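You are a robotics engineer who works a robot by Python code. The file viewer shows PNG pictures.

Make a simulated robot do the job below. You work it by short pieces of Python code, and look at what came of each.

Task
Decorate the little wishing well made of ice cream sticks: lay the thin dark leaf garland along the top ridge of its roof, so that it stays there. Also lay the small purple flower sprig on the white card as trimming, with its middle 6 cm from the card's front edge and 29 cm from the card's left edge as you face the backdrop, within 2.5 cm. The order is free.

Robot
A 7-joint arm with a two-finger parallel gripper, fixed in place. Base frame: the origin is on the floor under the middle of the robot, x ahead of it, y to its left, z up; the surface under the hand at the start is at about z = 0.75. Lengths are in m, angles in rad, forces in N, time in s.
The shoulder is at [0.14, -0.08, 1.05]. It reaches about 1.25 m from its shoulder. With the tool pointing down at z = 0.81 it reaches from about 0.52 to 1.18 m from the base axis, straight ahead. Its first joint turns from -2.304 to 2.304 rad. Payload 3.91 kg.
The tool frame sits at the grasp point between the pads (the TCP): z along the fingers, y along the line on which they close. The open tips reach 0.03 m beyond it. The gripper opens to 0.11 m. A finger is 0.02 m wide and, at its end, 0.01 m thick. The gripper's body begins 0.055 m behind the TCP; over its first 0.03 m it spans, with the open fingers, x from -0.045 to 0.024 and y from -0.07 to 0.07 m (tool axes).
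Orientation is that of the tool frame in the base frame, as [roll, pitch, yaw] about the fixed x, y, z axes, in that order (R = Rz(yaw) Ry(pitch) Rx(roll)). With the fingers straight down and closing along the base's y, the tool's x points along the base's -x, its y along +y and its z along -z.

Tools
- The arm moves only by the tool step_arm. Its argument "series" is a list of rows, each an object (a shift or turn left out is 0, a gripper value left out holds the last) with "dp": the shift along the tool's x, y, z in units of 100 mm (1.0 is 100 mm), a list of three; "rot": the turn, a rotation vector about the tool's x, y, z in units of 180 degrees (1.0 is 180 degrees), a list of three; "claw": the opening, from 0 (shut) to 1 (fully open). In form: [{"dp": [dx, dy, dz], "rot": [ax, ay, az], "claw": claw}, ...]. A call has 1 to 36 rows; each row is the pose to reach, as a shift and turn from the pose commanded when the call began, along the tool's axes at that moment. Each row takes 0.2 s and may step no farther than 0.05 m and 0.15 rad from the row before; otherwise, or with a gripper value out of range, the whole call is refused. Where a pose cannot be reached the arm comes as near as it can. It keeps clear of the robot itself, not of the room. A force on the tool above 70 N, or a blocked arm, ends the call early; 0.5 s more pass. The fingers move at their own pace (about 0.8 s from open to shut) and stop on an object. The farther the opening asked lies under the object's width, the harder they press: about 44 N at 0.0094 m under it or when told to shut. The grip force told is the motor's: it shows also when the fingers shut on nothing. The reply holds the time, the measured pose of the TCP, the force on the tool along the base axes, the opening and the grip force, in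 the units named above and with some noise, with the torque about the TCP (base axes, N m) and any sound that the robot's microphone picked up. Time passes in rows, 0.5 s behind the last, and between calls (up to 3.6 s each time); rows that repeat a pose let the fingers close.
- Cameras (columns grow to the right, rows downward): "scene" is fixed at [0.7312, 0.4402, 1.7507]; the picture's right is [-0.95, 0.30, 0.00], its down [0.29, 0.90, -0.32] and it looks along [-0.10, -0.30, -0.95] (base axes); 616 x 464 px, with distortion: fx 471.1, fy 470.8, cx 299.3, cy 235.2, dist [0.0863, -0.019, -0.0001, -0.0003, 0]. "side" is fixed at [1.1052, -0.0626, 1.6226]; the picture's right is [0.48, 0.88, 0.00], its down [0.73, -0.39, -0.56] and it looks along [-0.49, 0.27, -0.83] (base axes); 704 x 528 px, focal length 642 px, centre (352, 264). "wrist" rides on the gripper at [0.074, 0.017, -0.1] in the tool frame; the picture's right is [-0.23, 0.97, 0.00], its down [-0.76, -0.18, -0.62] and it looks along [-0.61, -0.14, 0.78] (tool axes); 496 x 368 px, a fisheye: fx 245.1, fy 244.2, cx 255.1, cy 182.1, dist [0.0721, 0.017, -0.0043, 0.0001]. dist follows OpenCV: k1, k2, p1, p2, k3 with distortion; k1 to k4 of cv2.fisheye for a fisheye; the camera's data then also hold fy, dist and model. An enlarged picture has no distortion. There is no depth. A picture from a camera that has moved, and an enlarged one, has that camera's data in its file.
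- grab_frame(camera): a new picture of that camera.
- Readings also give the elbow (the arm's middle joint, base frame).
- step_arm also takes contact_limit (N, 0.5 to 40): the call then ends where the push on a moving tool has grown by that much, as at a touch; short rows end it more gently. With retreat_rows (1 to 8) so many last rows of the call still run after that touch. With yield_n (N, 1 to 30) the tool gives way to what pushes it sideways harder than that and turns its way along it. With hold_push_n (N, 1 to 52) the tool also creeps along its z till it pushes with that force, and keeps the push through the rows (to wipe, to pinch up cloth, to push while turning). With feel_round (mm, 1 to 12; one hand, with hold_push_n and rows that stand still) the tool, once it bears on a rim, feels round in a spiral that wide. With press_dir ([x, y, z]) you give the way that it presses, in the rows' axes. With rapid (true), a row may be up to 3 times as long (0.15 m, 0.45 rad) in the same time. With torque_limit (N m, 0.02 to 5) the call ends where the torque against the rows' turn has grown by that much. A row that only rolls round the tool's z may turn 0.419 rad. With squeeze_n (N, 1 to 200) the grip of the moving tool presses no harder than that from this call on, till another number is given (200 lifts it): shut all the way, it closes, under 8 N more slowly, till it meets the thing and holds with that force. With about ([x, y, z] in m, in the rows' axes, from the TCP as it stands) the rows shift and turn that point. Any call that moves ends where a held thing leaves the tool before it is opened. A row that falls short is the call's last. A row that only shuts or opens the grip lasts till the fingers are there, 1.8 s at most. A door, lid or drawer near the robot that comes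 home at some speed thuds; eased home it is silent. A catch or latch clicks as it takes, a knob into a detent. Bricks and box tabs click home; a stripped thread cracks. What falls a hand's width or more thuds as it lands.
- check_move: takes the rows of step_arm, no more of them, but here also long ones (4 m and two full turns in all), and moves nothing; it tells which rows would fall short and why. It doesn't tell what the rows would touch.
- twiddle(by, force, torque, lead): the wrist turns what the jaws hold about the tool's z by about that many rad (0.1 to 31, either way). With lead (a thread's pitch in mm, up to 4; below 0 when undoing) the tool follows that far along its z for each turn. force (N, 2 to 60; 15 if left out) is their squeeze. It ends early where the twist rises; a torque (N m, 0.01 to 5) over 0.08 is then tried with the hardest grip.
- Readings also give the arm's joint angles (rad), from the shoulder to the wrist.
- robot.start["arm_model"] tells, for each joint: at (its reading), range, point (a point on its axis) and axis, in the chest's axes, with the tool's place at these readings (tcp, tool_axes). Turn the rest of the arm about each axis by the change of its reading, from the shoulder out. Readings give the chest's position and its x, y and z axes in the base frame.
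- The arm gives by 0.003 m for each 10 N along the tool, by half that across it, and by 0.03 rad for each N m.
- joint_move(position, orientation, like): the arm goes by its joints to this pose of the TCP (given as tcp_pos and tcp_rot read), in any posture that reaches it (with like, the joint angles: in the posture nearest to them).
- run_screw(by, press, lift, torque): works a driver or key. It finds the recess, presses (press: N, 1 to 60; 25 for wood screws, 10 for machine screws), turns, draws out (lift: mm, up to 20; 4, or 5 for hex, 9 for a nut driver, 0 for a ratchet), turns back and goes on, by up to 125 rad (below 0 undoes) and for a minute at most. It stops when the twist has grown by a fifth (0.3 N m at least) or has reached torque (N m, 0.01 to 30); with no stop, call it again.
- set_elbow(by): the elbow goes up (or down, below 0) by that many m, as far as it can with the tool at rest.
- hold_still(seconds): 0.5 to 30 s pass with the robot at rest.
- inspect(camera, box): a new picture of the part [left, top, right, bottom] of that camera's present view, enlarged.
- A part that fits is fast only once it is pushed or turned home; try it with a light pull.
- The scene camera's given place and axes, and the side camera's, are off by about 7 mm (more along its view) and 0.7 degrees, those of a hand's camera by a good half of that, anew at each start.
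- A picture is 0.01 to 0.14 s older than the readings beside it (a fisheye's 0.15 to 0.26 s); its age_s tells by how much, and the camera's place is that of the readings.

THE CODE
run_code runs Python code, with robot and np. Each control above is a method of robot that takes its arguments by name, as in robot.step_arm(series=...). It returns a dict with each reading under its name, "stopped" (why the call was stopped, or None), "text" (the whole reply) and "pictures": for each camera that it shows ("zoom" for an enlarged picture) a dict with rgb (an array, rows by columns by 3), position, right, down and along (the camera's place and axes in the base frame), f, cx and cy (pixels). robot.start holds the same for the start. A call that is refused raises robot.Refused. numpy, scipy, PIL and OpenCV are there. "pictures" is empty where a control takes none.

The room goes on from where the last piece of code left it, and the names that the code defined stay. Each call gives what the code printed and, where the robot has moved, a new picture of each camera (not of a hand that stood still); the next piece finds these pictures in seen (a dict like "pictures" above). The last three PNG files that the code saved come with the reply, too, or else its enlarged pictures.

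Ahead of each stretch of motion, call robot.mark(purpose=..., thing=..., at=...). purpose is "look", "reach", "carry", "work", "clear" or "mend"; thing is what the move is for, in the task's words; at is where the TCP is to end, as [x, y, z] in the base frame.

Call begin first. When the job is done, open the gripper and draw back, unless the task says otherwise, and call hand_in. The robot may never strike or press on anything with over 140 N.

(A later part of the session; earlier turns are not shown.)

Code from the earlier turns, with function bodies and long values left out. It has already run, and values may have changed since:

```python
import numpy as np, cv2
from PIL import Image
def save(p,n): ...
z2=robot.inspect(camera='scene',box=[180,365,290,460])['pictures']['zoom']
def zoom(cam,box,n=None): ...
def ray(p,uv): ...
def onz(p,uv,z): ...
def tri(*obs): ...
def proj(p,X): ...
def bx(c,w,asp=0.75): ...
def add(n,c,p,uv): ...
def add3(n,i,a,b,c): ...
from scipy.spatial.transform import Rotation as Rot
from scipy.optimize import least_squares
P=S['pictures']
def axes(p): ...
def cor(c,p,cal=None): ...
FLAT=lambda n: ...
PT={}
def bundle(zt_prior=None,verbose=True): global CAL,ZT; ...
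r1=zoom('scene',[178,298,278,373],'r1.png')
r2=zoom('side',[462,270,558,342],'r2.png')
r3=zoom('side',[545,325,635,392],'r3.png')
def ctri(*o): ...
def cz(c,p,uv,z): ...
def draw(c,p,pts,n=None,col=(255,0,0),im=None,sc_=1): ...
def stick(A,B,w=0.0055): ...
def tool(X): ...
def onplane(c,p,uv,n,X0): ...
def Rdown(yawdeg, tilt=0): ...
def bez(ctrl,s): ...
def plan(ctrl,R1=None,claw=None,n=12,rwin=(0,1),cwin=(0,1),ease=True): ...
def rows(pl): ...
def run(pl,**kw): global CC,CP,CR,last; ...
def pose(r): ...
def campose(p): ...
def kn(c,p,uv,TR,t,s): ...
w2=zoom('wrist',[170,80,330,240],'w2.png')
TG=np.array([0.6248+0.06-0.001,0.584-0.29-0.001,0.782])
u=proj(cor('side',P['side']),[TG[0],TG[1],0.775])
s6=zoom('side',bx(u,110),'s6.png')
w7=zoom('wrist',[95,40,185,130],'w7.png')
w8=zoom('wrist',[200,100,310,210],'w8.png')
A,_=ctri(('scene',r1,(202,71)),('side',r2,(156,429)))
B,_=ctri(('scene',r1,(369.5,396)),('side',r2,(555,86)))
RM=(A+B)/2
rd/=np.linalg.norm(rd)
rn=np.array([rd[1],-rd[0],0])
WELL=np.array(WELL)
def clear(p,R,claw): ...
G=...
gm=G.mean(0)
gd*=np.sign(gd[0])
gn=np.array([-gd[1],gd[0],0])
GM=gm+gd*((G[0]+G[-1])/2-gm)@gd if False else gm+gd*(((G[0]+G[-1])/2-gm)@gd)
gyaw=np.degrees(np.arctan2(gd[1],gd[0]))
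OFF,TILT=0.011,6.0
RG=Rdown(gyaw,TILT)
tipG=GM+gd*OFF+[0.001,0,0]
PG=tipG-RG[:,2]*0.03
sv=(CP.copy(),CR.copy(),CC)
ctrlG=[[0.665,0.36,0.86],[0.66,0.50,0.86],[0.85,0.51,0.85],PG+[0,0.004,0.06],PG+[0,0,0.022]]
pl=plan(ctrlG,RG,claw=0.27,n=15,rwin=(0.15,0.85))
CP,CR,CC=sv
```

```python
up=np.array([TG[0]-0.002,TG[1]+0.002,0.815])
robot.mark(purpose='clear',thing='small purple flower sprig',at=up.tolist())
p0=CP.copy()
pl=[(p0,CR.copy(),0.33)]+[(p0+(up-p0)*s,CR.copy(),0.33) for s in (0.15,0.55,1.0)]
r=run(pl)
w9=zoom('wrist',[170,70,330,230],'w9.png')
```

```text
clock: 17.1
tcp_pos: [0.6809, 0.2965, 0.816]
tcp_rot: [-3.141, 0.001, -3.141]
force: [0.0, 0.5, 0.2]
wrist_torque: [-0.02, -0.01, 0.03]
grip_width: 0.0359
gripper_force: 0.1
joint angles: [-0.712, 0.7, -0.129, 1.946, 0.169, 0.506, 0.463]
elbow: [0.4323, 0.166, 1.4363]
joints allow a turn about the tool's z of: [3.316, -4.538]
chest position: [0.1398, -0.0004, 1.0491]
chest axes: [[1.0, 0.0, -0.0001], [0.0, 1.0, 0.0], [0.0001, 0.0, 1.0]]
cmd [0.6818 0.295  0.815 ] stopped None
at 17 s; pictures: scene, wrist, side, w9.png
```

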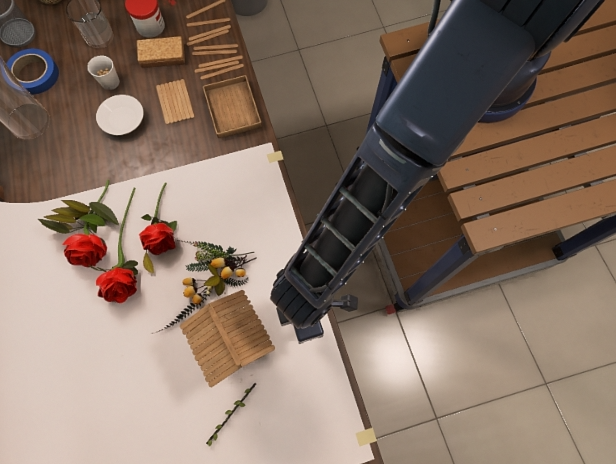

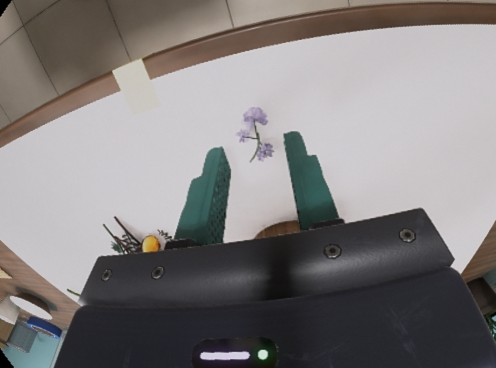

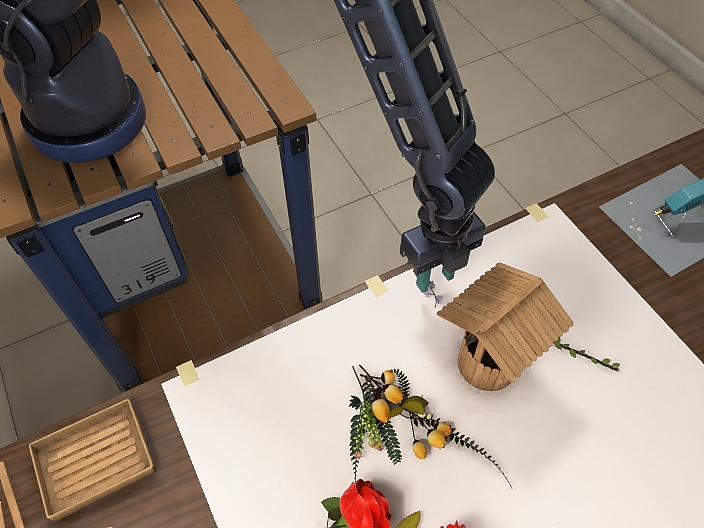

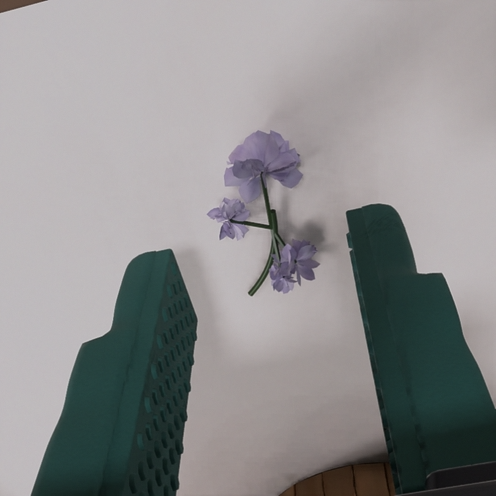

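```python
print('sprig',cz('wrist',w9,(265,222),0.754))
robot.mark(purpose='reach',thing='thin dark leaf garland',at=PG.tolist())
ctrlG=[[0.665,0.36,0.86],[0.66,0.50,0.86],[0.87,0.515,0.85],PG+[0.008,0.012,0.06],PG+[0,0,0.02]]
pl=plan(ctrlG,RG,claw=0.27,n=16,rwin=(0.15,0.8))
print([float(clear(p,R,c).min().round(3)) for p,R,c in pl])
r=run(pl)
wa=zoom('wrist',[150,20,370,240],'wa.png'); print(campose(wa)[0])
u=proj(cor('side',P['side']),GM+[0.01,0.01,0.03]); sa=zoom('side',bx(u,130),'sa.png')
```

```text
sprig [0.6864 0.2954 0.754 ]
[0.024, 0.024, 0.023, 0.025, 0.026, 0.025, 0.031, 0.045, 0.049, 0.049, 0.041, 0.03, 0.019, 0.017, 0.015, 0.014]
clock: 20.7
tcp_pos: [0.8753, 0.4367, 0.8033]
tcp_rot: [3.14, -0.104, -2.551]
force: [-0.3, -2.0, 0.1]
wrist_torque: [0.01, 0.01, -0.01]
grip_width: 0.0289
gripper_force: 0.0
joint angles: [-0.618, 1.066, -0.01, 1.152, 0.016, 1.026, 0.014]
elbow: [0.5463, 0.2048, 1.2713]
joints allow a turn about the tool's z of: [3.491, -3.491]
chest position: [0.1398, -0.0004, 1.0491]
chest axes: [[1.0, 0.0, -0.0001], [0.0, 1.0, 0.0], [0.0001, 0.0, 1.0]]
cmd [0.8771 0.4344 0.8024] stopped None
[0.8756 0.438  0.8022]
at 21 s; pictures: scene, wrist, side, wa.png, sa.png
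```

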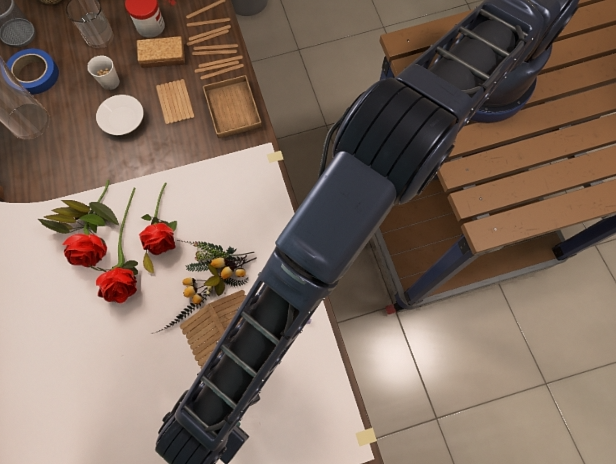

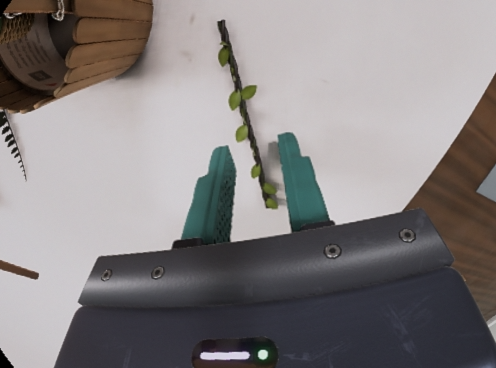

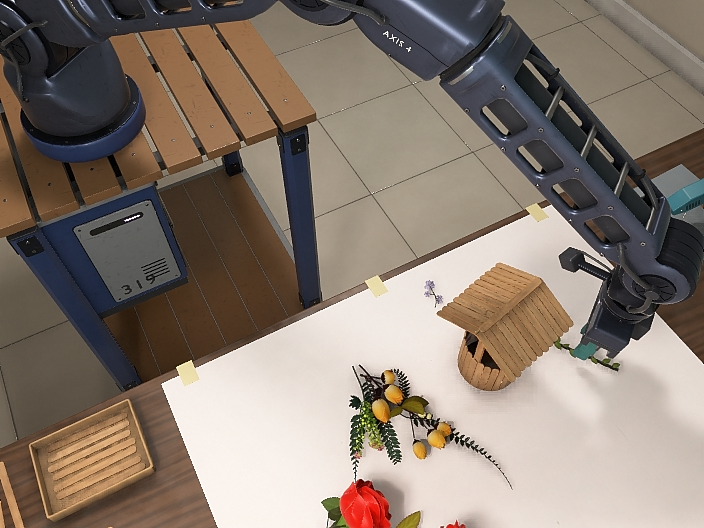

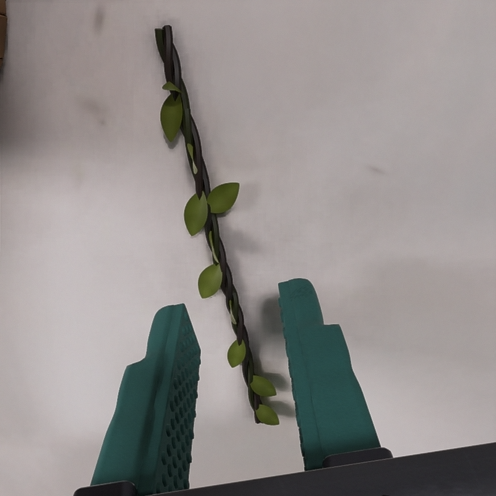

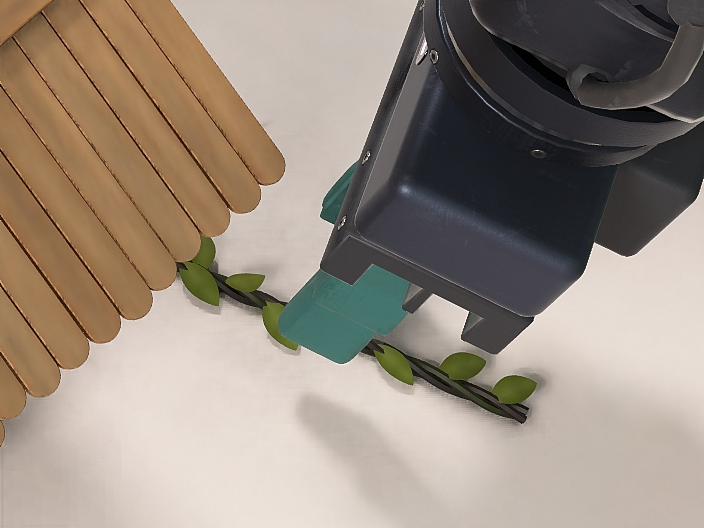

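```python
Tw,Rw=campose(wa)
print('yaw',np.degrees(np.arctan2(-Rw[1,0],-Rw[0,0])))
tipw=Tw+Rw[:,2]*0.03
E=[cz('wrist',wa,uv,0.7535) for uv in ((163,29),(178,88),(201,180),(226,285),(248,365),(261,421))]
for X in E: print(X,(X-tipw)@gd,(X-tipw)@Rw[:,1])
print(np.degrees(np.arctan2(*(E[-1]-E[0])[[1,0]])),np.linalg.norm(E[-1]-E[0]))
for uv,x in (((279,284),.01),((184,303),.01),((200,349),-.01)):
    X=onplane('wrist',wa,uv,Rw[:,0],Tw+Rw[:,0]*x); print(uv,Rw.T@(X-Tw))
r2b=zoom('side',[462,270,558,342])
def shift(a,b):
    f=lambda p:cv2.cvtColor(p['rgb'],cv2.COLOR_RGB2GRAY).astype(np.float32)
    return cv2.phaseCorrelate(f(a),f(b),cv2.createHanningWindow(f(a).shape[::-1],cv2.CV_32F))
print(shift(r2,r2b))
wb=zoom('wrist',[185,10,285,110],'wb.png'); wc=zoom('wrist',[200,110,310,220],'wc.png')
```

```text
yaw 33.578894574319946
[0.8076 0.3896 0.7535] -0.08032976282884328 -0.002730921522860149
[0.8193 0.3974 0.7535] -0.06627419410770966 -0.0027091655691126107
[0.8405 0.4114 0.7535] -0.04081489167481559 -0.0027905491289533495
[0.8708 0.4308 0.7535] -0.004890907344213585 -0.0033426827358829154
[0.8991 0.4503 0.7535] 0.02955583319028654 -0.002724858381529911
[0.9233 0.4658 0.7535] 0.058230045434745505 -0.0032119517668314597
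33.3794141397946 0.13856026247071243
(279, 284) [0.01   0.0155 0.0283]
(184, 303) [ 0.01   -0.015   0.0288]
(200, 349) [-0.01   -0.0156  0.0313]
((-0.016959478456612942, 0.005704114781394765), 0.8967530540183738)
at 21 s; pictures: wb.png, wc.png
```

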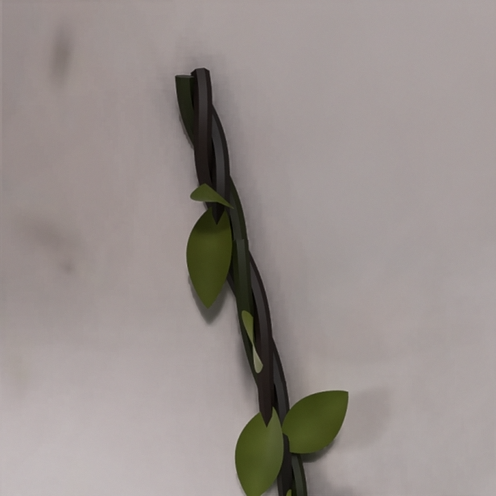

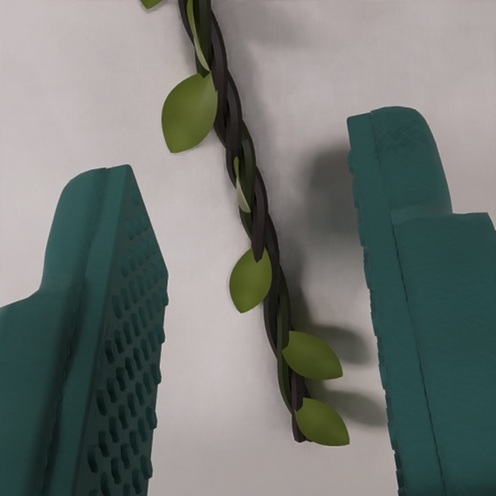

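```python
base=CP-gn*0.0018
pl=[(np.array([base[0],base[1],z]),CR.copy(),0.27) for z in (0.797,0.791,0.787,0.7845,0.783,0.7822,0.7815)]
r=run(pl,contact_limit=2.0)
wd=zoom('wrist',[150,20,370,240],'wd.png'); Tw,Rw=campose(wd); print(Tw)
sb=zoom('side',bx(u,130),'sb.png'); we=zoom('wrist',[200,110,310,220],'we.png')
```

```text
clock: 22.6
tcp_pos: [0.8755, 0.4339, 0.7799]
tcp_rot: [3.14, -0.104, -2.551]
force: [0.0, 0.7, 0.5]
wrist_torque: [0.03, -0.01, 0.01]
grip_width: 0.0289
gripper_force: 0.1
joint angles: [-0.614, 1.091, -0.01, 1.152, 0.016, 1.004, 0.01]
elbow: [0.5479, 0.2096, 1.2604]
joints allow a turn about the tool's z of: [3.491, -3.491]
chest position: [0.1398, -0.0004, 1.0491]
chest axes: [[1.0, 0.0, -0.0001], [0.0, 1.0, 0.0], [0.0001, 0.0, 1.0]]
cmd [0.8781 0.4329 0.7815] stopped None
[0.8768 0.4343 0.782 ]
at 23 s; pictures: scene, wrist, side, wd.png, sb.png, we.png
```

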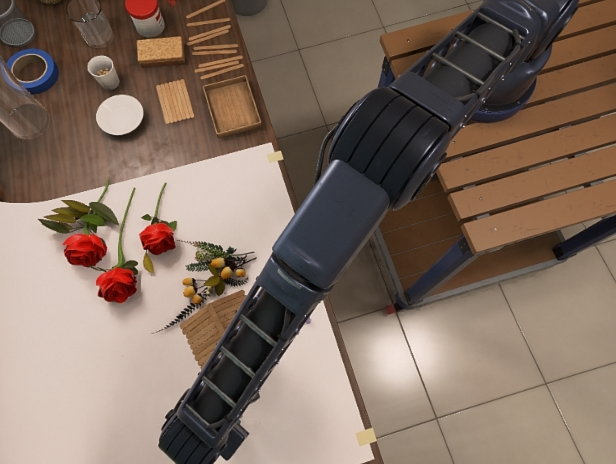

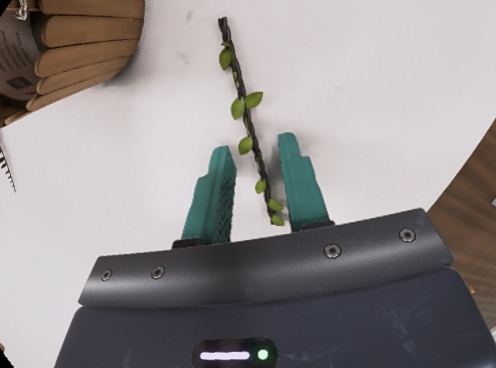

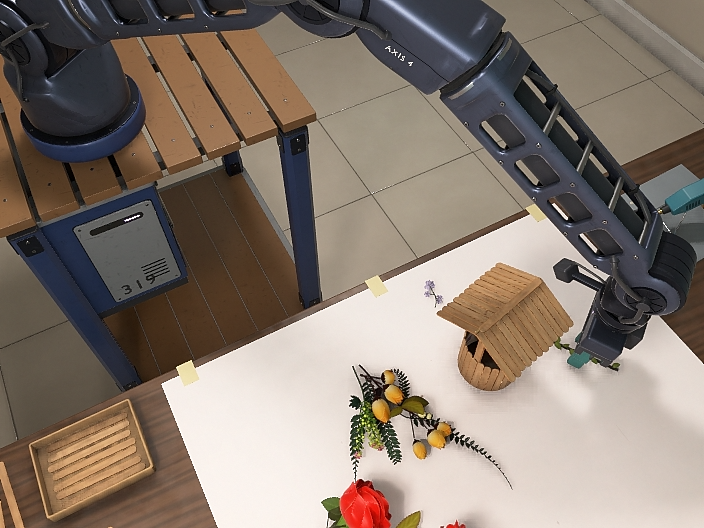

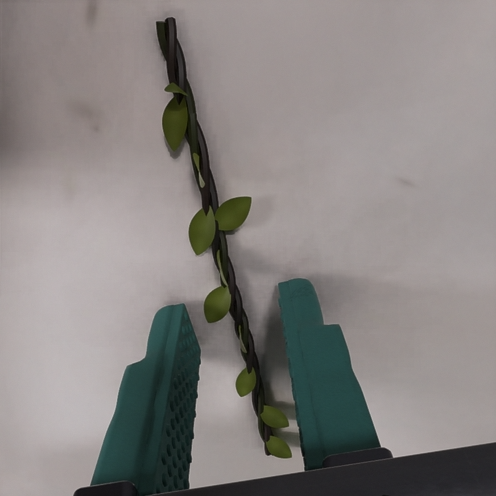

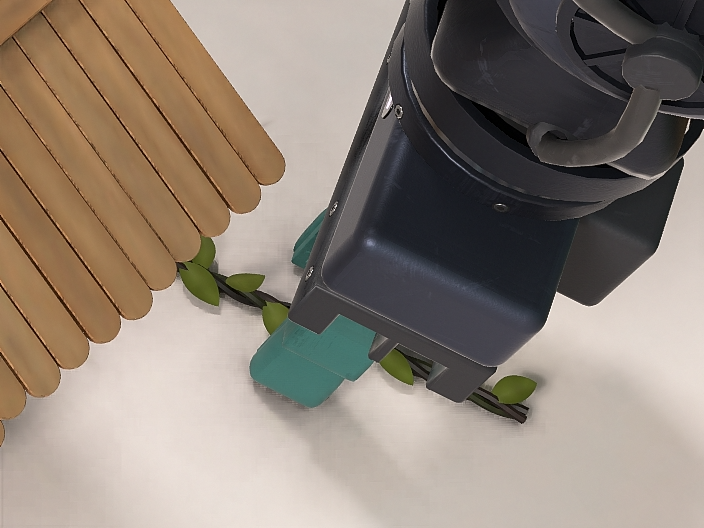

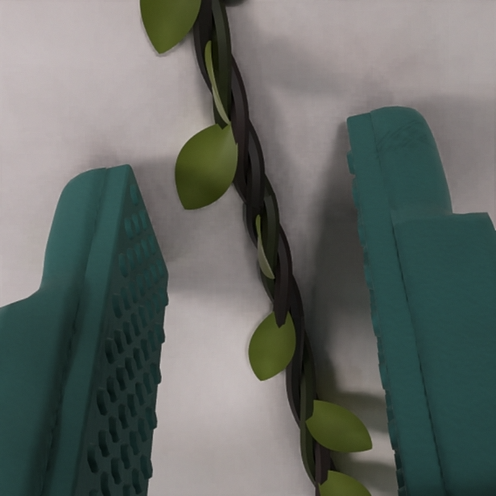

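```python
def handfit(wobs,fobs,rot=False):
    # wobs: (pic,uv,worldpoint) ; fobs: (cam,pic,uv,toolpoint). Returns the hand's pose in the fixed cameras' frame
    T,R=campose(wobs[0][0])
    loc=[(R.T@(ray(cor('wrist',p),uv)[0]-T),R.T@ray(cor('wrist',p),uv)[1],X) for p,uv,X in wobs]
    fr=[(*ray(cor(c,p),uv),np.array(t)) for c,p,uv,t in fobs]
    def f(x):
        T2=T+x[:3];R2=Rot.from_rotvec(x[3:]).as_matrix()@R
        r=[np.cross(R2.T@(X-T2)-o,d) for o,d,X in loc]+[np.cross(T2+R2@t-o,d) for o,d,t in fr]
        return np.r_[np.concatenate(r)/0.0003,x[3:]/0.003,x[:3]/0.004]
    s=least_squares(f,np.zeros(6)); print('d',s.x,'res mm',(np.linalg.norm(s.fun[:-6].reshape(-1,3),axis=1)*0.3).round(2))
    return T+s.x[:3],Rot.from_rotvec(s.x[3:]).as_matrix()@R
Th,Rh=handfit([(wd,(166,21),PT['gNear']),(wd,(272,452),PT['gFar'])],[('side',sb,(310,272),(.024,-.0459,-.064)),('side',sb,(458,403),(-.024,-.055,-.0556)),('side',sb,(288,317),(.024,-.055,-.0556))])
print('low corner',Th+Rh@[-.01,0,.03],'high',Th+Rh@[.01,0,.03],ZT)
Th2,Rh2=handfit([(w2,(257.5,324),PT['sprigEnd']),(w2,(260,192),PT['sprigFl']),(w2,(276,231),PT['sprigTop'])],[])
print(Th2+Rh2@[0,0,.03])
Th3,Rh3=handfit([(w7,(267,412),PT['t1_in_r']),(w7,(399,379),PT['t1_in_l']),(w7,(129,178),PT['t1_out_r']),(w7,(280,134),PT['t1_out_l'])],[('side',s6,(611,49),(-.024,.0459,-.064)),('side',s6,(266,210),(-.024,-.0459,-.064))])
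```

```text
d [-0.001  -0.0009 -0.0009  0.001   0.0068 -0.0002] res mm [0.75 0.33 0.71 1.69 1.42]
low corner [0.8813 0.4372 0.7502] high [0.8647 0.4262 0.7523] 0.7481768307694296
d [-0.0006  0.0006 -0.0027  0.0001  0.0001  0.0005] res mm [0.16 0.14 0.11]
[ 0.7955 -0.0723  0.7484]
d [-0.0011 -0.0015 -0.0002 -0.0007  0.0026  0.0013] res mm [0.23 0.07 0.14 0.15 0.2  0.42]
at 23 s; pictures: none, as the robot has not moved
```

```python
LT={}
for n,a,b in (('a',(302,194),(127,196)),('b',(258,237),(241,260)),('c',(212,308),(410,311)),('d',(213,367),(515,275)),('e',(186,394),(589,308))):
    LT[n],e=ctri(('scene',z2,a),('side',r3,b)); print(n,LT[n],e)
wo=[(we,(161,53),LT['a']),(we,(186,209),LT['b']),(we,(261,381),LT['c']),(we,(371.5,451),LT['d']),(wd,(290.5,457.5),LT['e'])]
Th,Rh=handfit(wo+[(wd,(166,21),PT['gNear'])],[('side',sb,(310,272),(.024,-.0459,-.064))])
print('low corner',Th+Rh@[-.01,0,.03],'high',Th+Rh@[.01,0,.03],ZT)
Th,Rh=handfit(wo,[])
print('low corner',Th+Rh@[-.01,0,.03],'high',Th+Rh@[.01,0,.03],ZT)
```

```text
a [0.8571 0.4133 0.7497] [0.0002, 0.0002]
b [0.878  0.424  0.7495] [0.0002, 0.0002]
c [0.9018 0.4444 0.7509] [0.0003, 0.0003]
d [0.9059 0.4654 0.7535] [0.0002, 0.0002]
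e [0.9181 0.4718 0.7553] [0.0003, 0.0003]
d [-0.0015 -0.0004 -0.0013 -0.0003  0.0068  0.0038] res mm [0.46 0.07 0.33 0.09 0.35 0.54 0.76]
low corner [0.8808 0.4376 0.7498] high [0.8643 0.4266 0.752 ] 0.7481768307694296
d [-0.0021 -0.0005 -0.0008 -0.0005  0.0001  0.001 ] res mm [0.11 0.17 0.32 0.22 0.26]
low corner [0.8803 0.4376 0.7504] high [0.8638 0.4265 0.7524] 0.7481768307694296
at 23 s; pictures: none, as the robot has not moved
```

```python
b0=CP.copy()
pl=[(b0+[0,0,-dz],CR.copy(),c) for dz,c in ((0.0008,0.22),(0.0014,0.17),(0.0018,0.17))]
r=run(pl,contact_limit=2.0)
wf=zoom('wrist',[200,110,310,220],'wf.png'); wg=zoom('wrist',[150,20,370,240],'wg.png'); print(campose(wf)[0])
sc2=zoom('side',bx(u,130),'sc2.png')
```

```text
clock: 23.5
tcp_pos: [0.8756, 0.434, 0.7798]
tcp_rot: [3.14, -0.104, -2.553]
force: [0.4, -1.0, 1.0]
wrist_torque: [0.0, 0.0, 0.0]
grip_width: 0.0187
gripper_force: 0.6
joint angles: [-0.614, 1.091, -0.01, 1.15, 0.016, 1.005, 0.01]
elbow: [0.5478, 0.207, 1.2595]
joints allow a turn about the tool's z of: [3.491, -3.491]
chest position: [0.1398, -0.0004, 1.0491]
chest axes: [[1.0, 0.0, -0.0001], [0.0, 1.0, 0.0], [0.0001, 0.0, 1.0]]
cmd [0.8781 0.4329 0.7797] stopped None
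[0.8769 0.4344 0.7819]
at 24 s; pictures: scene, wrist, side, wf.png, wg.png, sc2.png
```

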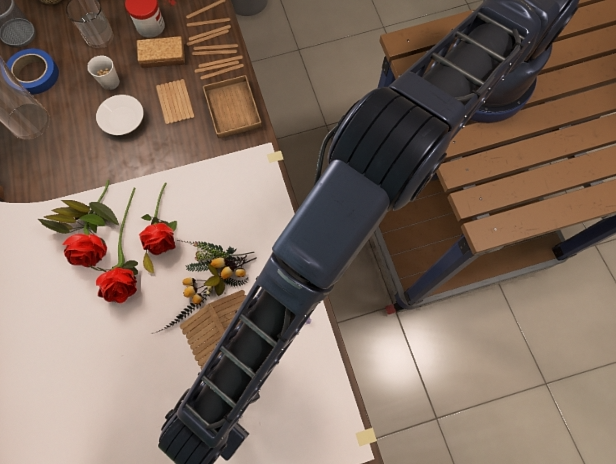

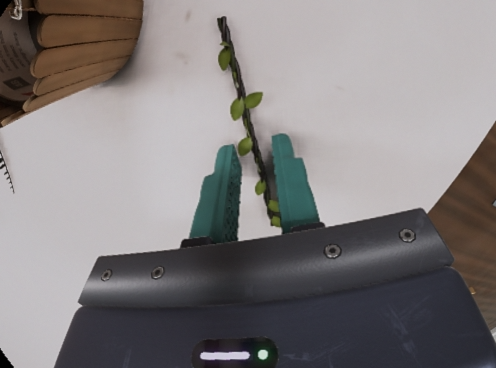

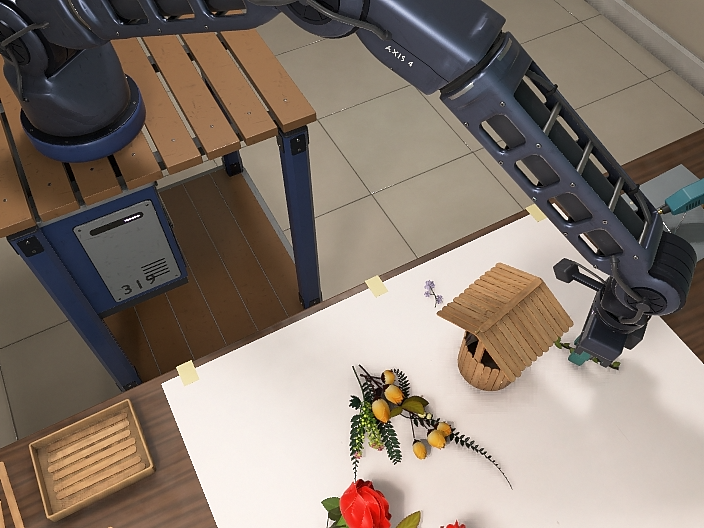

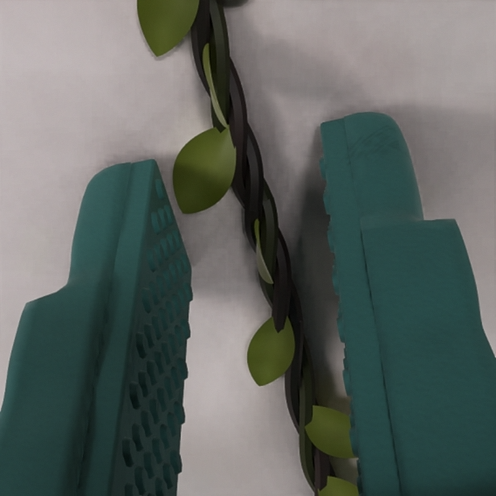

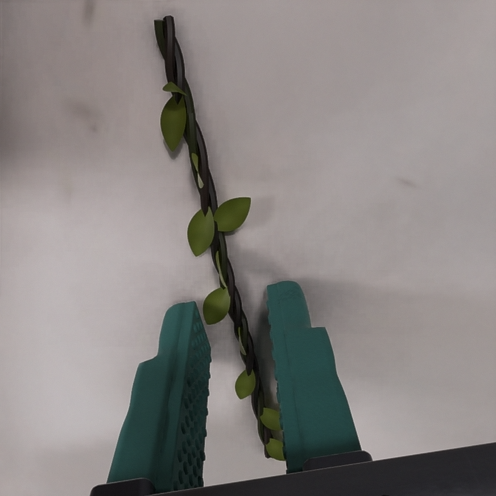

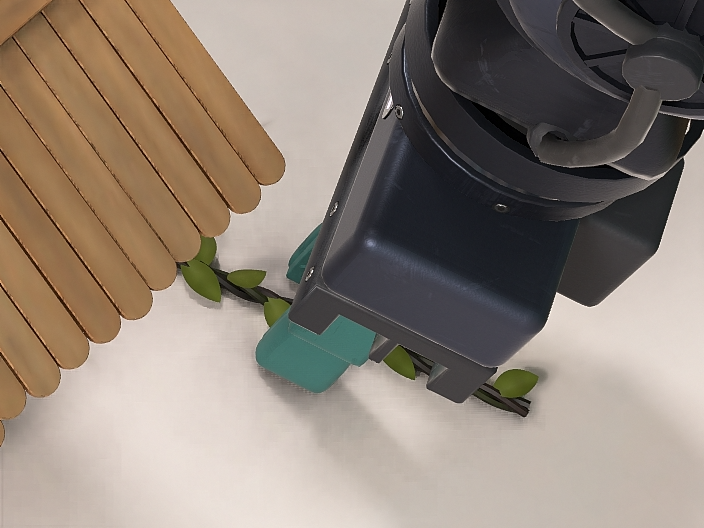

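```python
r3b=zoom('side',[545,325,635,392],'r3b.png')
Image.fromarray(np.hstack([cv2.resize(p['rgb'][230:400,400:640],None,fx=3,fy=3,interpolation=cv2.INTER_CUBIC) for p in (r3,r3b)])).save('cmp.png')
Image.fromarray(np.hstack([we['rgb'],wf['rgb']])).save('cmp2.png')
```

```text
at 24 s; pictures: r3b.png, cmp.png, cmp2.png
```

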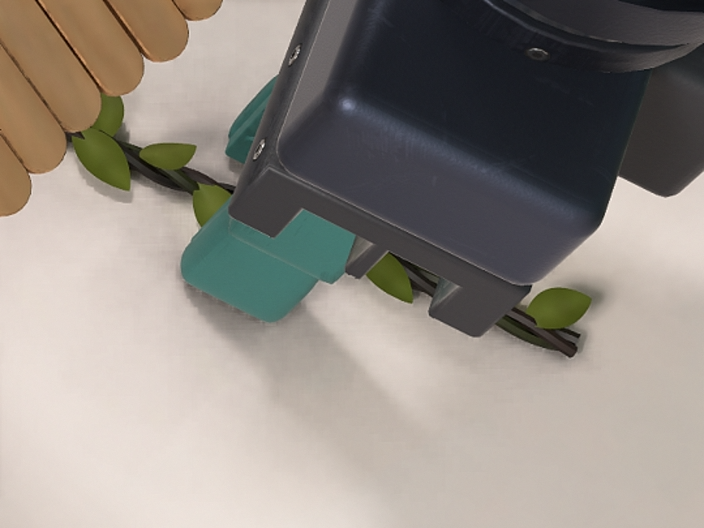

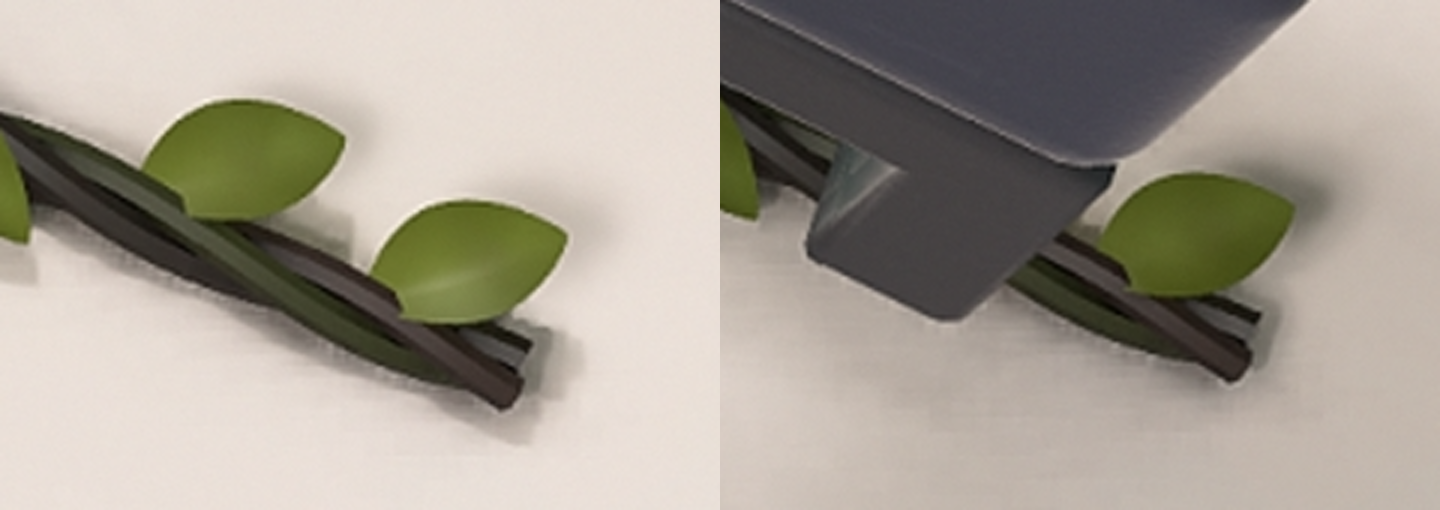

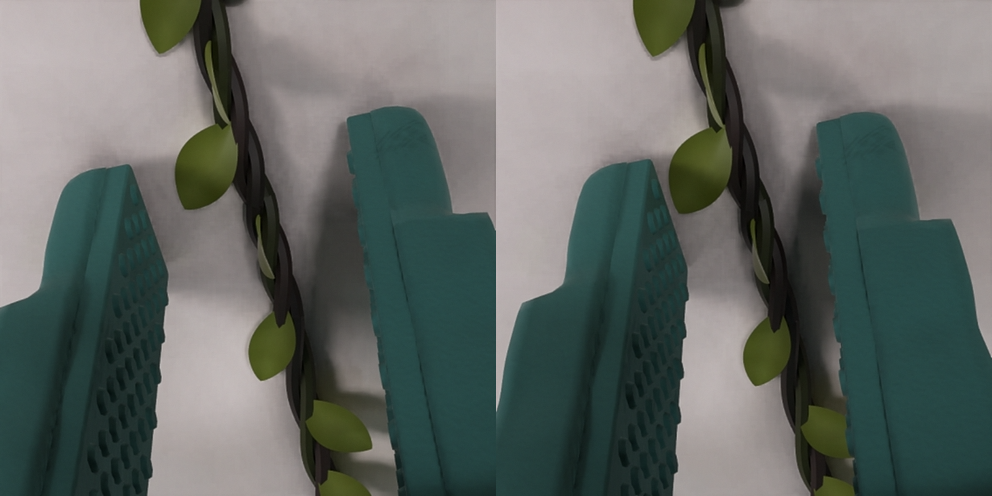

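```python
p=CP+[0,0,0.0002]
r=run([(p,CR.copy(),0.0)]*5,squeeze_n=5)
wf2=zoom('wrist',[200,110,310,220],'wf.png'); wg2=zoom('wrist',[150,20,370,240],'wg.png'); print(campose(wf2)[0])
r3c=zoom('side',[545,325,635,392],'r3c.png')
```

```text
clock: 25.1
tcp_pos: [0.8771, 0.4346, 0.7804]
tcp_rot: [3.141, -0.103, -2.553]
force: [-0.2, -1.2, 3.6]
mean force: [-0.33, -0.61, 3.15]
wrist_torque: [0.0, 0.03, -0.01]
grip_width: 0.0128
gripper_force: 6.1
joint angles: [-0.614, 1.091, -0.01, 1.15, 0.014, 1.004, 0.012]
elbow: [0.5478, 0.207, 1.2595]
joints allow a turn about the tool's z of: [3.491, -3.491]
chest position: [0.1397, -0.0004, 1.0491]
chest axes: [[1.0, 0.0, 0.0], [0.0, 1.0, 0.0], [0.0, 0.0, 1.0]]
cmd [0.8781 0.4329 0.7799] stopped None
[0.8766 0.4332 0.7803]
at 25 s; pictures: scene, wrist, side, wf.png, wg.png, r3c.png
```

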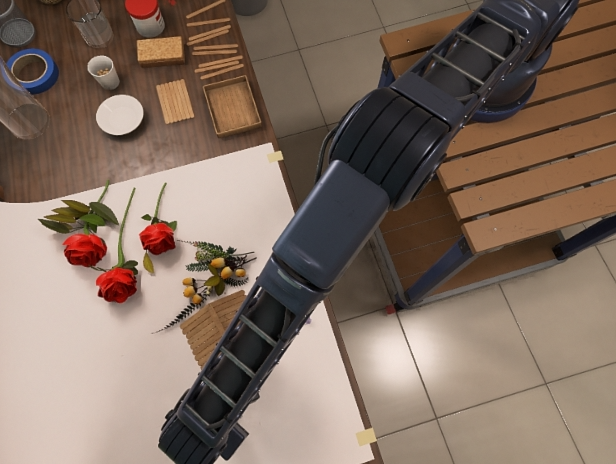

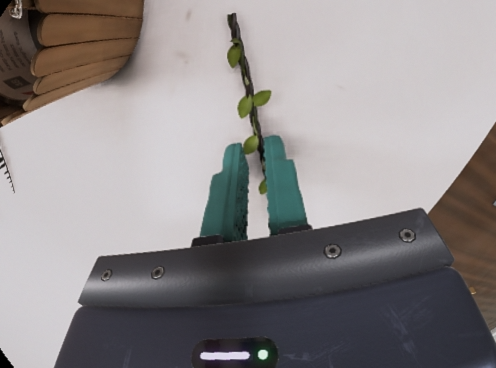

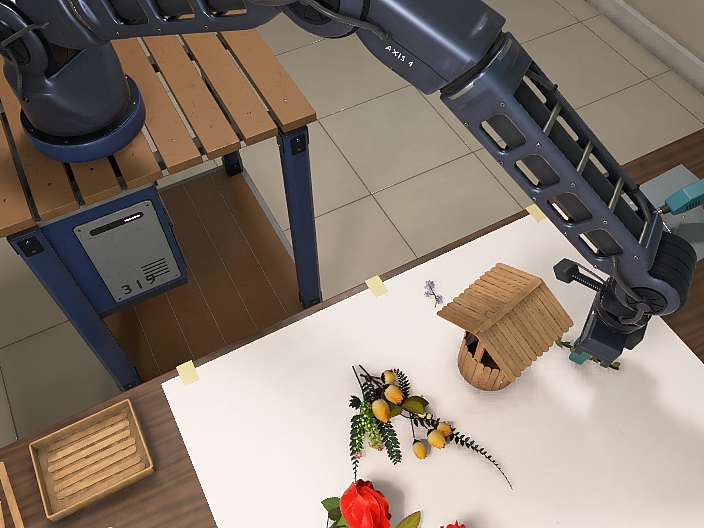

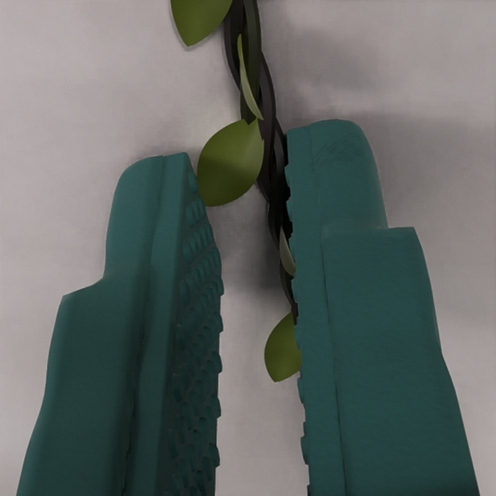

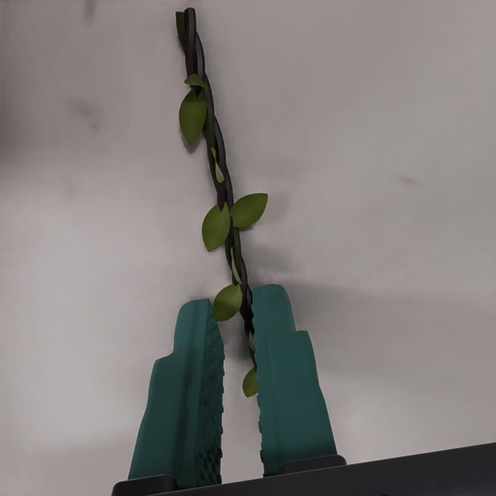

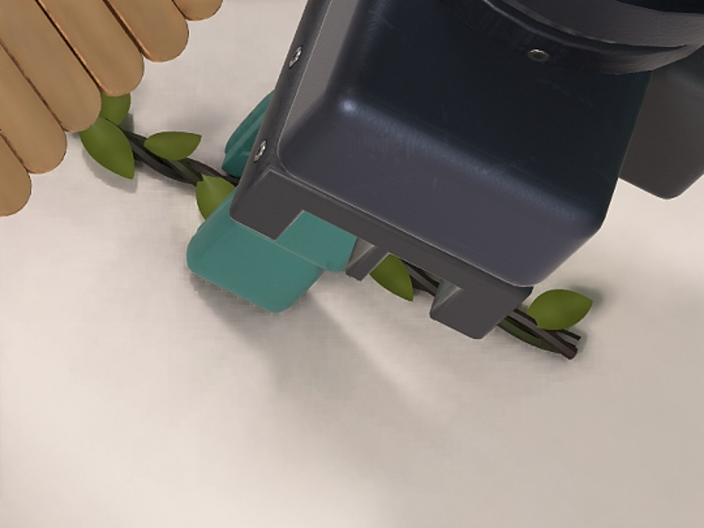

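```python
robot.mark(purpose='carry',thing='thin dark leaf garland',at=(RM+rd*0.013+rn*0.004+[0,0,0.033]).tolist())
pl=plan([CP+[0,0,0.02],CP+[0,0.003,0.04]],n=5)
print([float(clear(p,R,0.12).min().round(3)) for p,R,c in pl])
r=run(pl)
wh=zoom('wrist',[200,110,310,220],'wf.png'); wi=zoom('wrist',[140,0,380,240],'wg.png'); print(campose(wi)[0])
sd2=zoom('side',[530,290,660,388],'r3c.png')
```

```text
[0.015, 0.015, 0.014, 0.014, 0.014]
clock: 26.5
tcp_pos: [0.8764, 0.4363, 0.8194]
tcp_rot: [3.141, -0.104, -2.553]
force: [0.7, -0.2, -0.2]
wrist_torque: [-0.02, -0.01, 0.03]
grip_width: 0.0129
gripper_force: 5.9
joint angles: [-0.616, 1.047, -0.01, 1.154, 0.012, 1.045, 0.016]
elbow: [0.5437, 0.2025, 1.2814]
joints allow a turn about the tool's z of: [3.491, -3.491]
chest position: [0.1398, -0.0004, 1.0491]
chest axes: [[1.0, 0.0, -0.0001], [0.0, 1.0, 0.0], [0.0001, 0.0, 1.0]]
cmd [0.8781 0.4359 0.8199] stopped None
[0.8763 0.4383 0.8193]
at 27 s; pictures: scene, wrist, side, wf.png, wg.png, r3c.png
```

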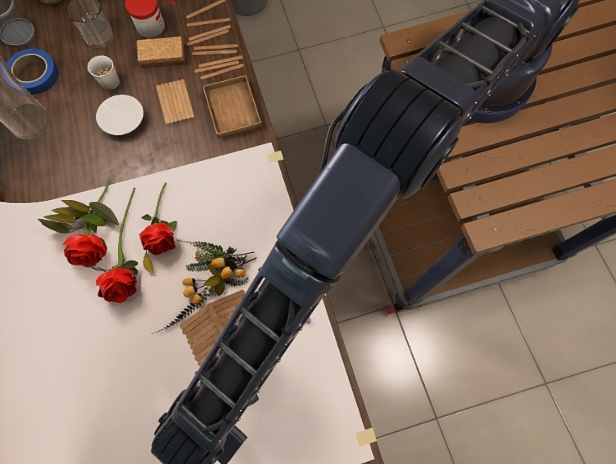

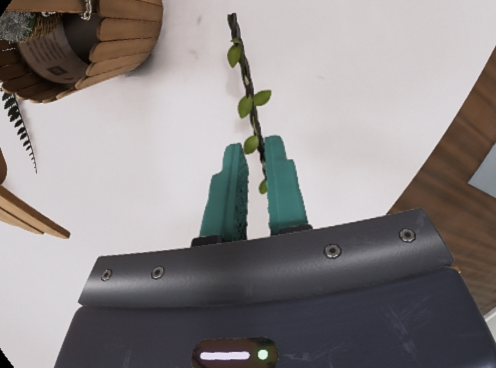

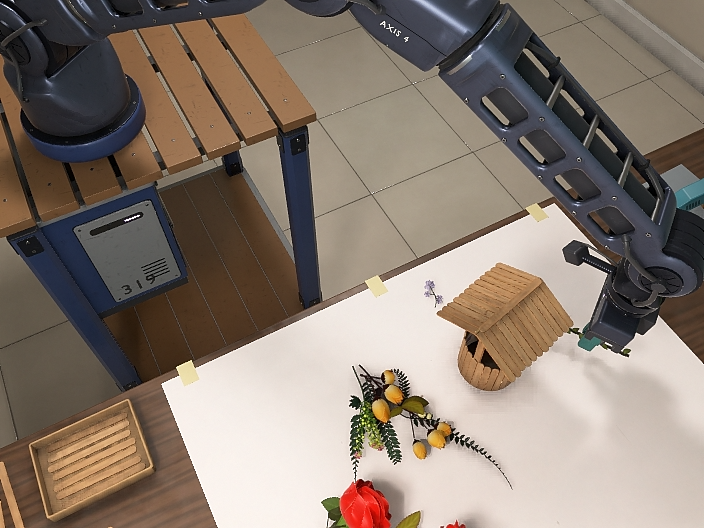

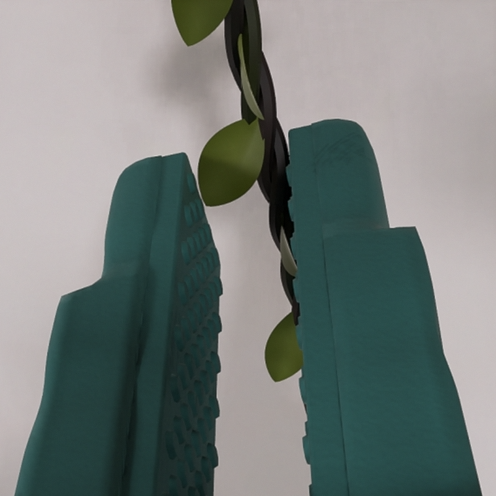

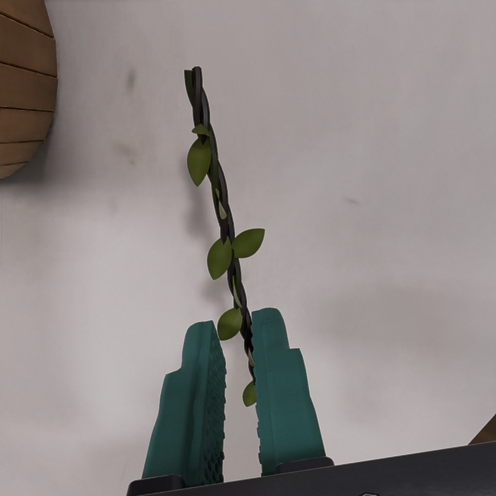

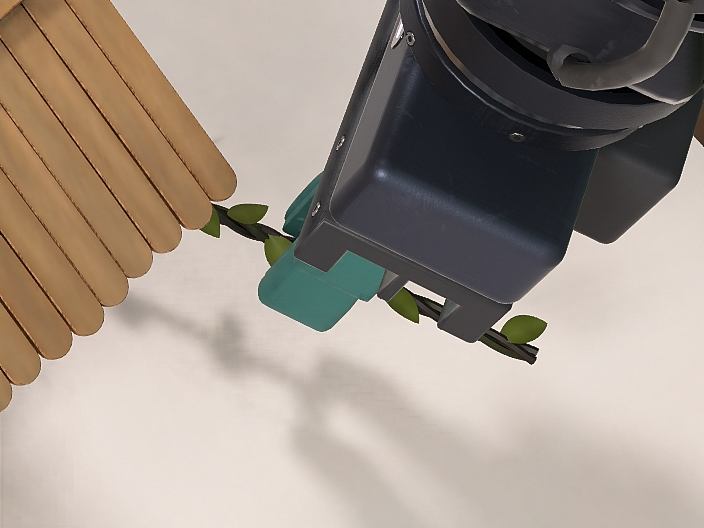

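```python
Tw,Rw=campose(wg2)
zg=(Tw+Rw@[-.01,0,.03])[2]+0.0022
E=np.array([cz('wrist',wg2,uv,zg) for uv in ((186,12),(198,75),(221,170),(234,245))]+[cz('wrist',wf2,uv,zg) for uv in ((243,40),(273,170))])
Et=(E-Tw)@Rw; print(Et)
print('leaf tips',[Rw.T@(cz('wrist',wf2,uv,zg+dz)-Tw) for uv,dz in (((188,46),-.001),((209,206),-.001),((275,382),0))])
# model of the garland in the tool frame
dt=Et[-1]-Et[0]; dt/=np.linalg.norm(dt); gN_t=Et[0]; gF_t=gN_t+dt*0.141; gM_t=(gN_t+gF_t)/2; print(gN_t,gM_t,gF_t,np.degrees(np.arcsin(dt[1])))
ryaw=np.degrees(np.arctan2(rd[1],rd[0]))
RP=Rdown(ryaw-np.degrees(np.arcsin(dt[1])),TILT)
side_=np.array([-rd[1],rd[0],0])  # tool +y at the ridge
RMh=RM+[0.0013,0.0007,0.0015]
PP=RMh+side_*0.001+[0,0,0.0027]-RP@gM_t; print(PP,RP@dt,rd)
def gclear(p,R):
    Gp=np.array([p+R@(gN_t+dt*s) for s in np.linspace(0,.141,30)])
    return np.min(np.linalg.norm(Gp[:,None]-WELL[None],axis=2))-0.01
ctrl=[[0.882,0.445,0.97],[0.885,0.45,1.02],[0.84,0.36,1.02],PP+[0,0,0.06],PP+[0,0,0.014]]
pl=plan(ctrl,RP,n=22,rwin=(0.28,0.9))
for p,R,c in pl: print(p,clear(p,R,0.12).min().round(3),gclear(p,R).round(3))
print(max(Rot.from_matrix(a[1].T@b[1]).magnitude() for a,b in zip(pl[:-1],pl[1:])))
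print(robot.check_move(series=rows(pl))['text'])
```

```text
[[0.0797 0.0061 0.037 ]
 [0.0672 0.0055 0.0358]
 [0.0449 0.0058 0.0334]
 [0.0241 0.0046 0.0313]
 [0.0229 0.004  0.0312]
 [0.0044 0.0039 0.0293]]
leaf tips [array([ 0.0233, -0.0033,  0.0322]), array([ 0.0004, -0.0063,  0.0299]), array([-0.0306, -0.0035,  0.0257])]
[0.0797 0.0061 0.037 ] [0.0096 0.004  0.0298] [-0.0605  0.002   0.0226] -1.643048618967274
[0.8252 0.3184 0.9523] [-0.2265  0.974  -0.0019] [-0.2265  0.974   0.    ]
[0.8782 0.436  0.8218] 0.014 0.041
[0.8783 0.4364 0.8271] 0.013 0.041
[0.8785 0.4369 0.8356] 0.016 0.041
[0.8788 0.4375 0.8469] 0.024 0.042
[0.8791 0.4383 0.8607] 0.032 0.043
[0.8794 0.439  0.8765] 0.031 0.043
[0.8796 0.4394 0.8941] 0.031 0.043
[0.8795 0.4393 0.9131] 0.029 0.031
[0.8789 0.4379 0.9331] 0.035 0.014
[0.8772 0.4345 0.9535] 0.048 0.003
[0.8739 0.4276 0.9731] 0.061 0.015
[0.8684 0.416  0.9898] 0.067 0.031
[0.861  0.4003 1.0011] 0.063 0.042
[0.853  0.3829 1.0068] 0.059 0.047
[0.8452 0.3656 1.008 ] 0.057 0.048
[0.8382 0.3497 1.0056] 0.053 0.046
[0.8323 0.3361 0.9999] 0.047 0.04
[0.8282 0.3262 0.9914] 0.039 0.031
[0.8261 0.3208 0.9817] 0.029 0.022
[0.8254 0.3188 0.9735] 0.021 0.013
[0.8252 0.3184 0.9681] 0.016 0.008
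[0.8252 0.3184 0.9663] 0.014 0.006
0.13574720267221232
every row is in reach
at 27 s; pictures: scene, wrist, side
```

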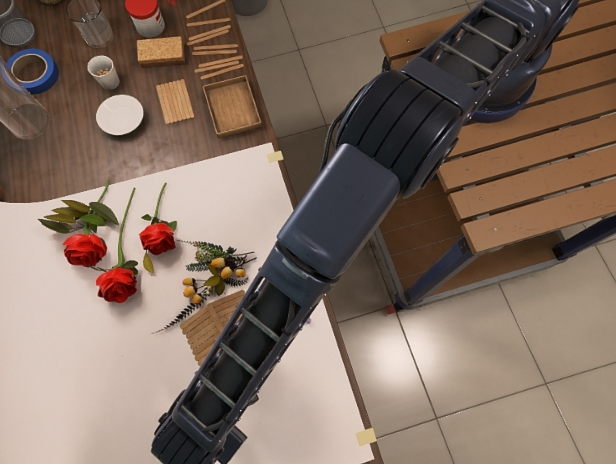

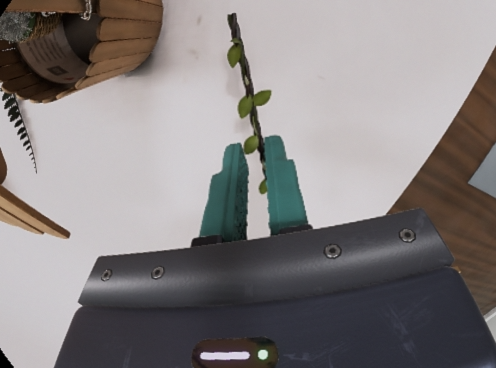

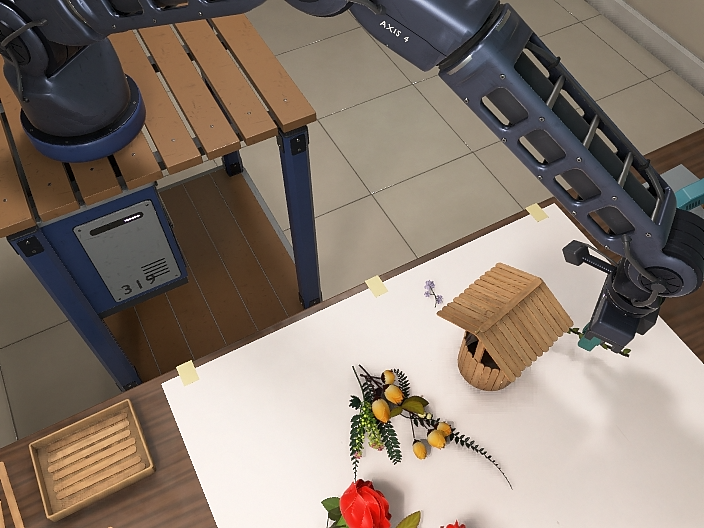

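```python
ctrl=[[0.88,0.46,0.97],[0.88,0.47,1.03],[0.84,0.37,1.02],PP+[0,0,0.06],PP+[0,0,0.014]]
pl=plan(ctrl,RP,n=23,rwin=(0.34,0.92))
gc=[gclear(p,R) for p,R,c in pl]; print(np.round(gc,3))
assert min(gc[:-3])>0.015
r=run(pl)
wj=zoom('wrist',[200,110,310,220],'wf.png'); wk=zoom('wrist',[140,0,380,240],'wg.png'); print(campose(wk)[0])
se=zoom('side',[450,255,578,351],'r3c.png')
```

```text
[0.041 0.041 0.043 0.044 0.046 0.049 0.051 0.043 0.034 0.025 0.022 0.029
 0.041 0.048 0.05  0.049 0.045 0.039 0.03  0.021 0.013 0.008 0.006]
clock: 31.5
tcp_pos: [0.8228, 0.3197, 0.9663]
tcp_rot: [-3.139, -0.103, -1.317]
force: [-1.0, 0.8, 0.8]
wrist_torque: [0.0, 0.02, 0.01]
grip_width: 0.0129
gripper_force: 6.0
joint angles: [-0.419, 0.689, 0.201, 1.552, -0.278, 0.96, -1.086]
elbow: [0.4797, 0.0798, 1.4369]
joints allow a turn about the tool's z of: [5.061, -2.443]
chest position: [0.1398, -0.0004, 1.0491]
chest axes: [[1.0, 0.0, -0.0001], [0.0, 1.0, 0.0], [0.0001, 0.0, 1.0]]
cmd [0.8252 0.3184 0.9663] stopped None
[0.8213 0.3201 0.9672]
at 31 s; pictures: scene, wrist, side, wf.png, wg.png, r3c.png
```

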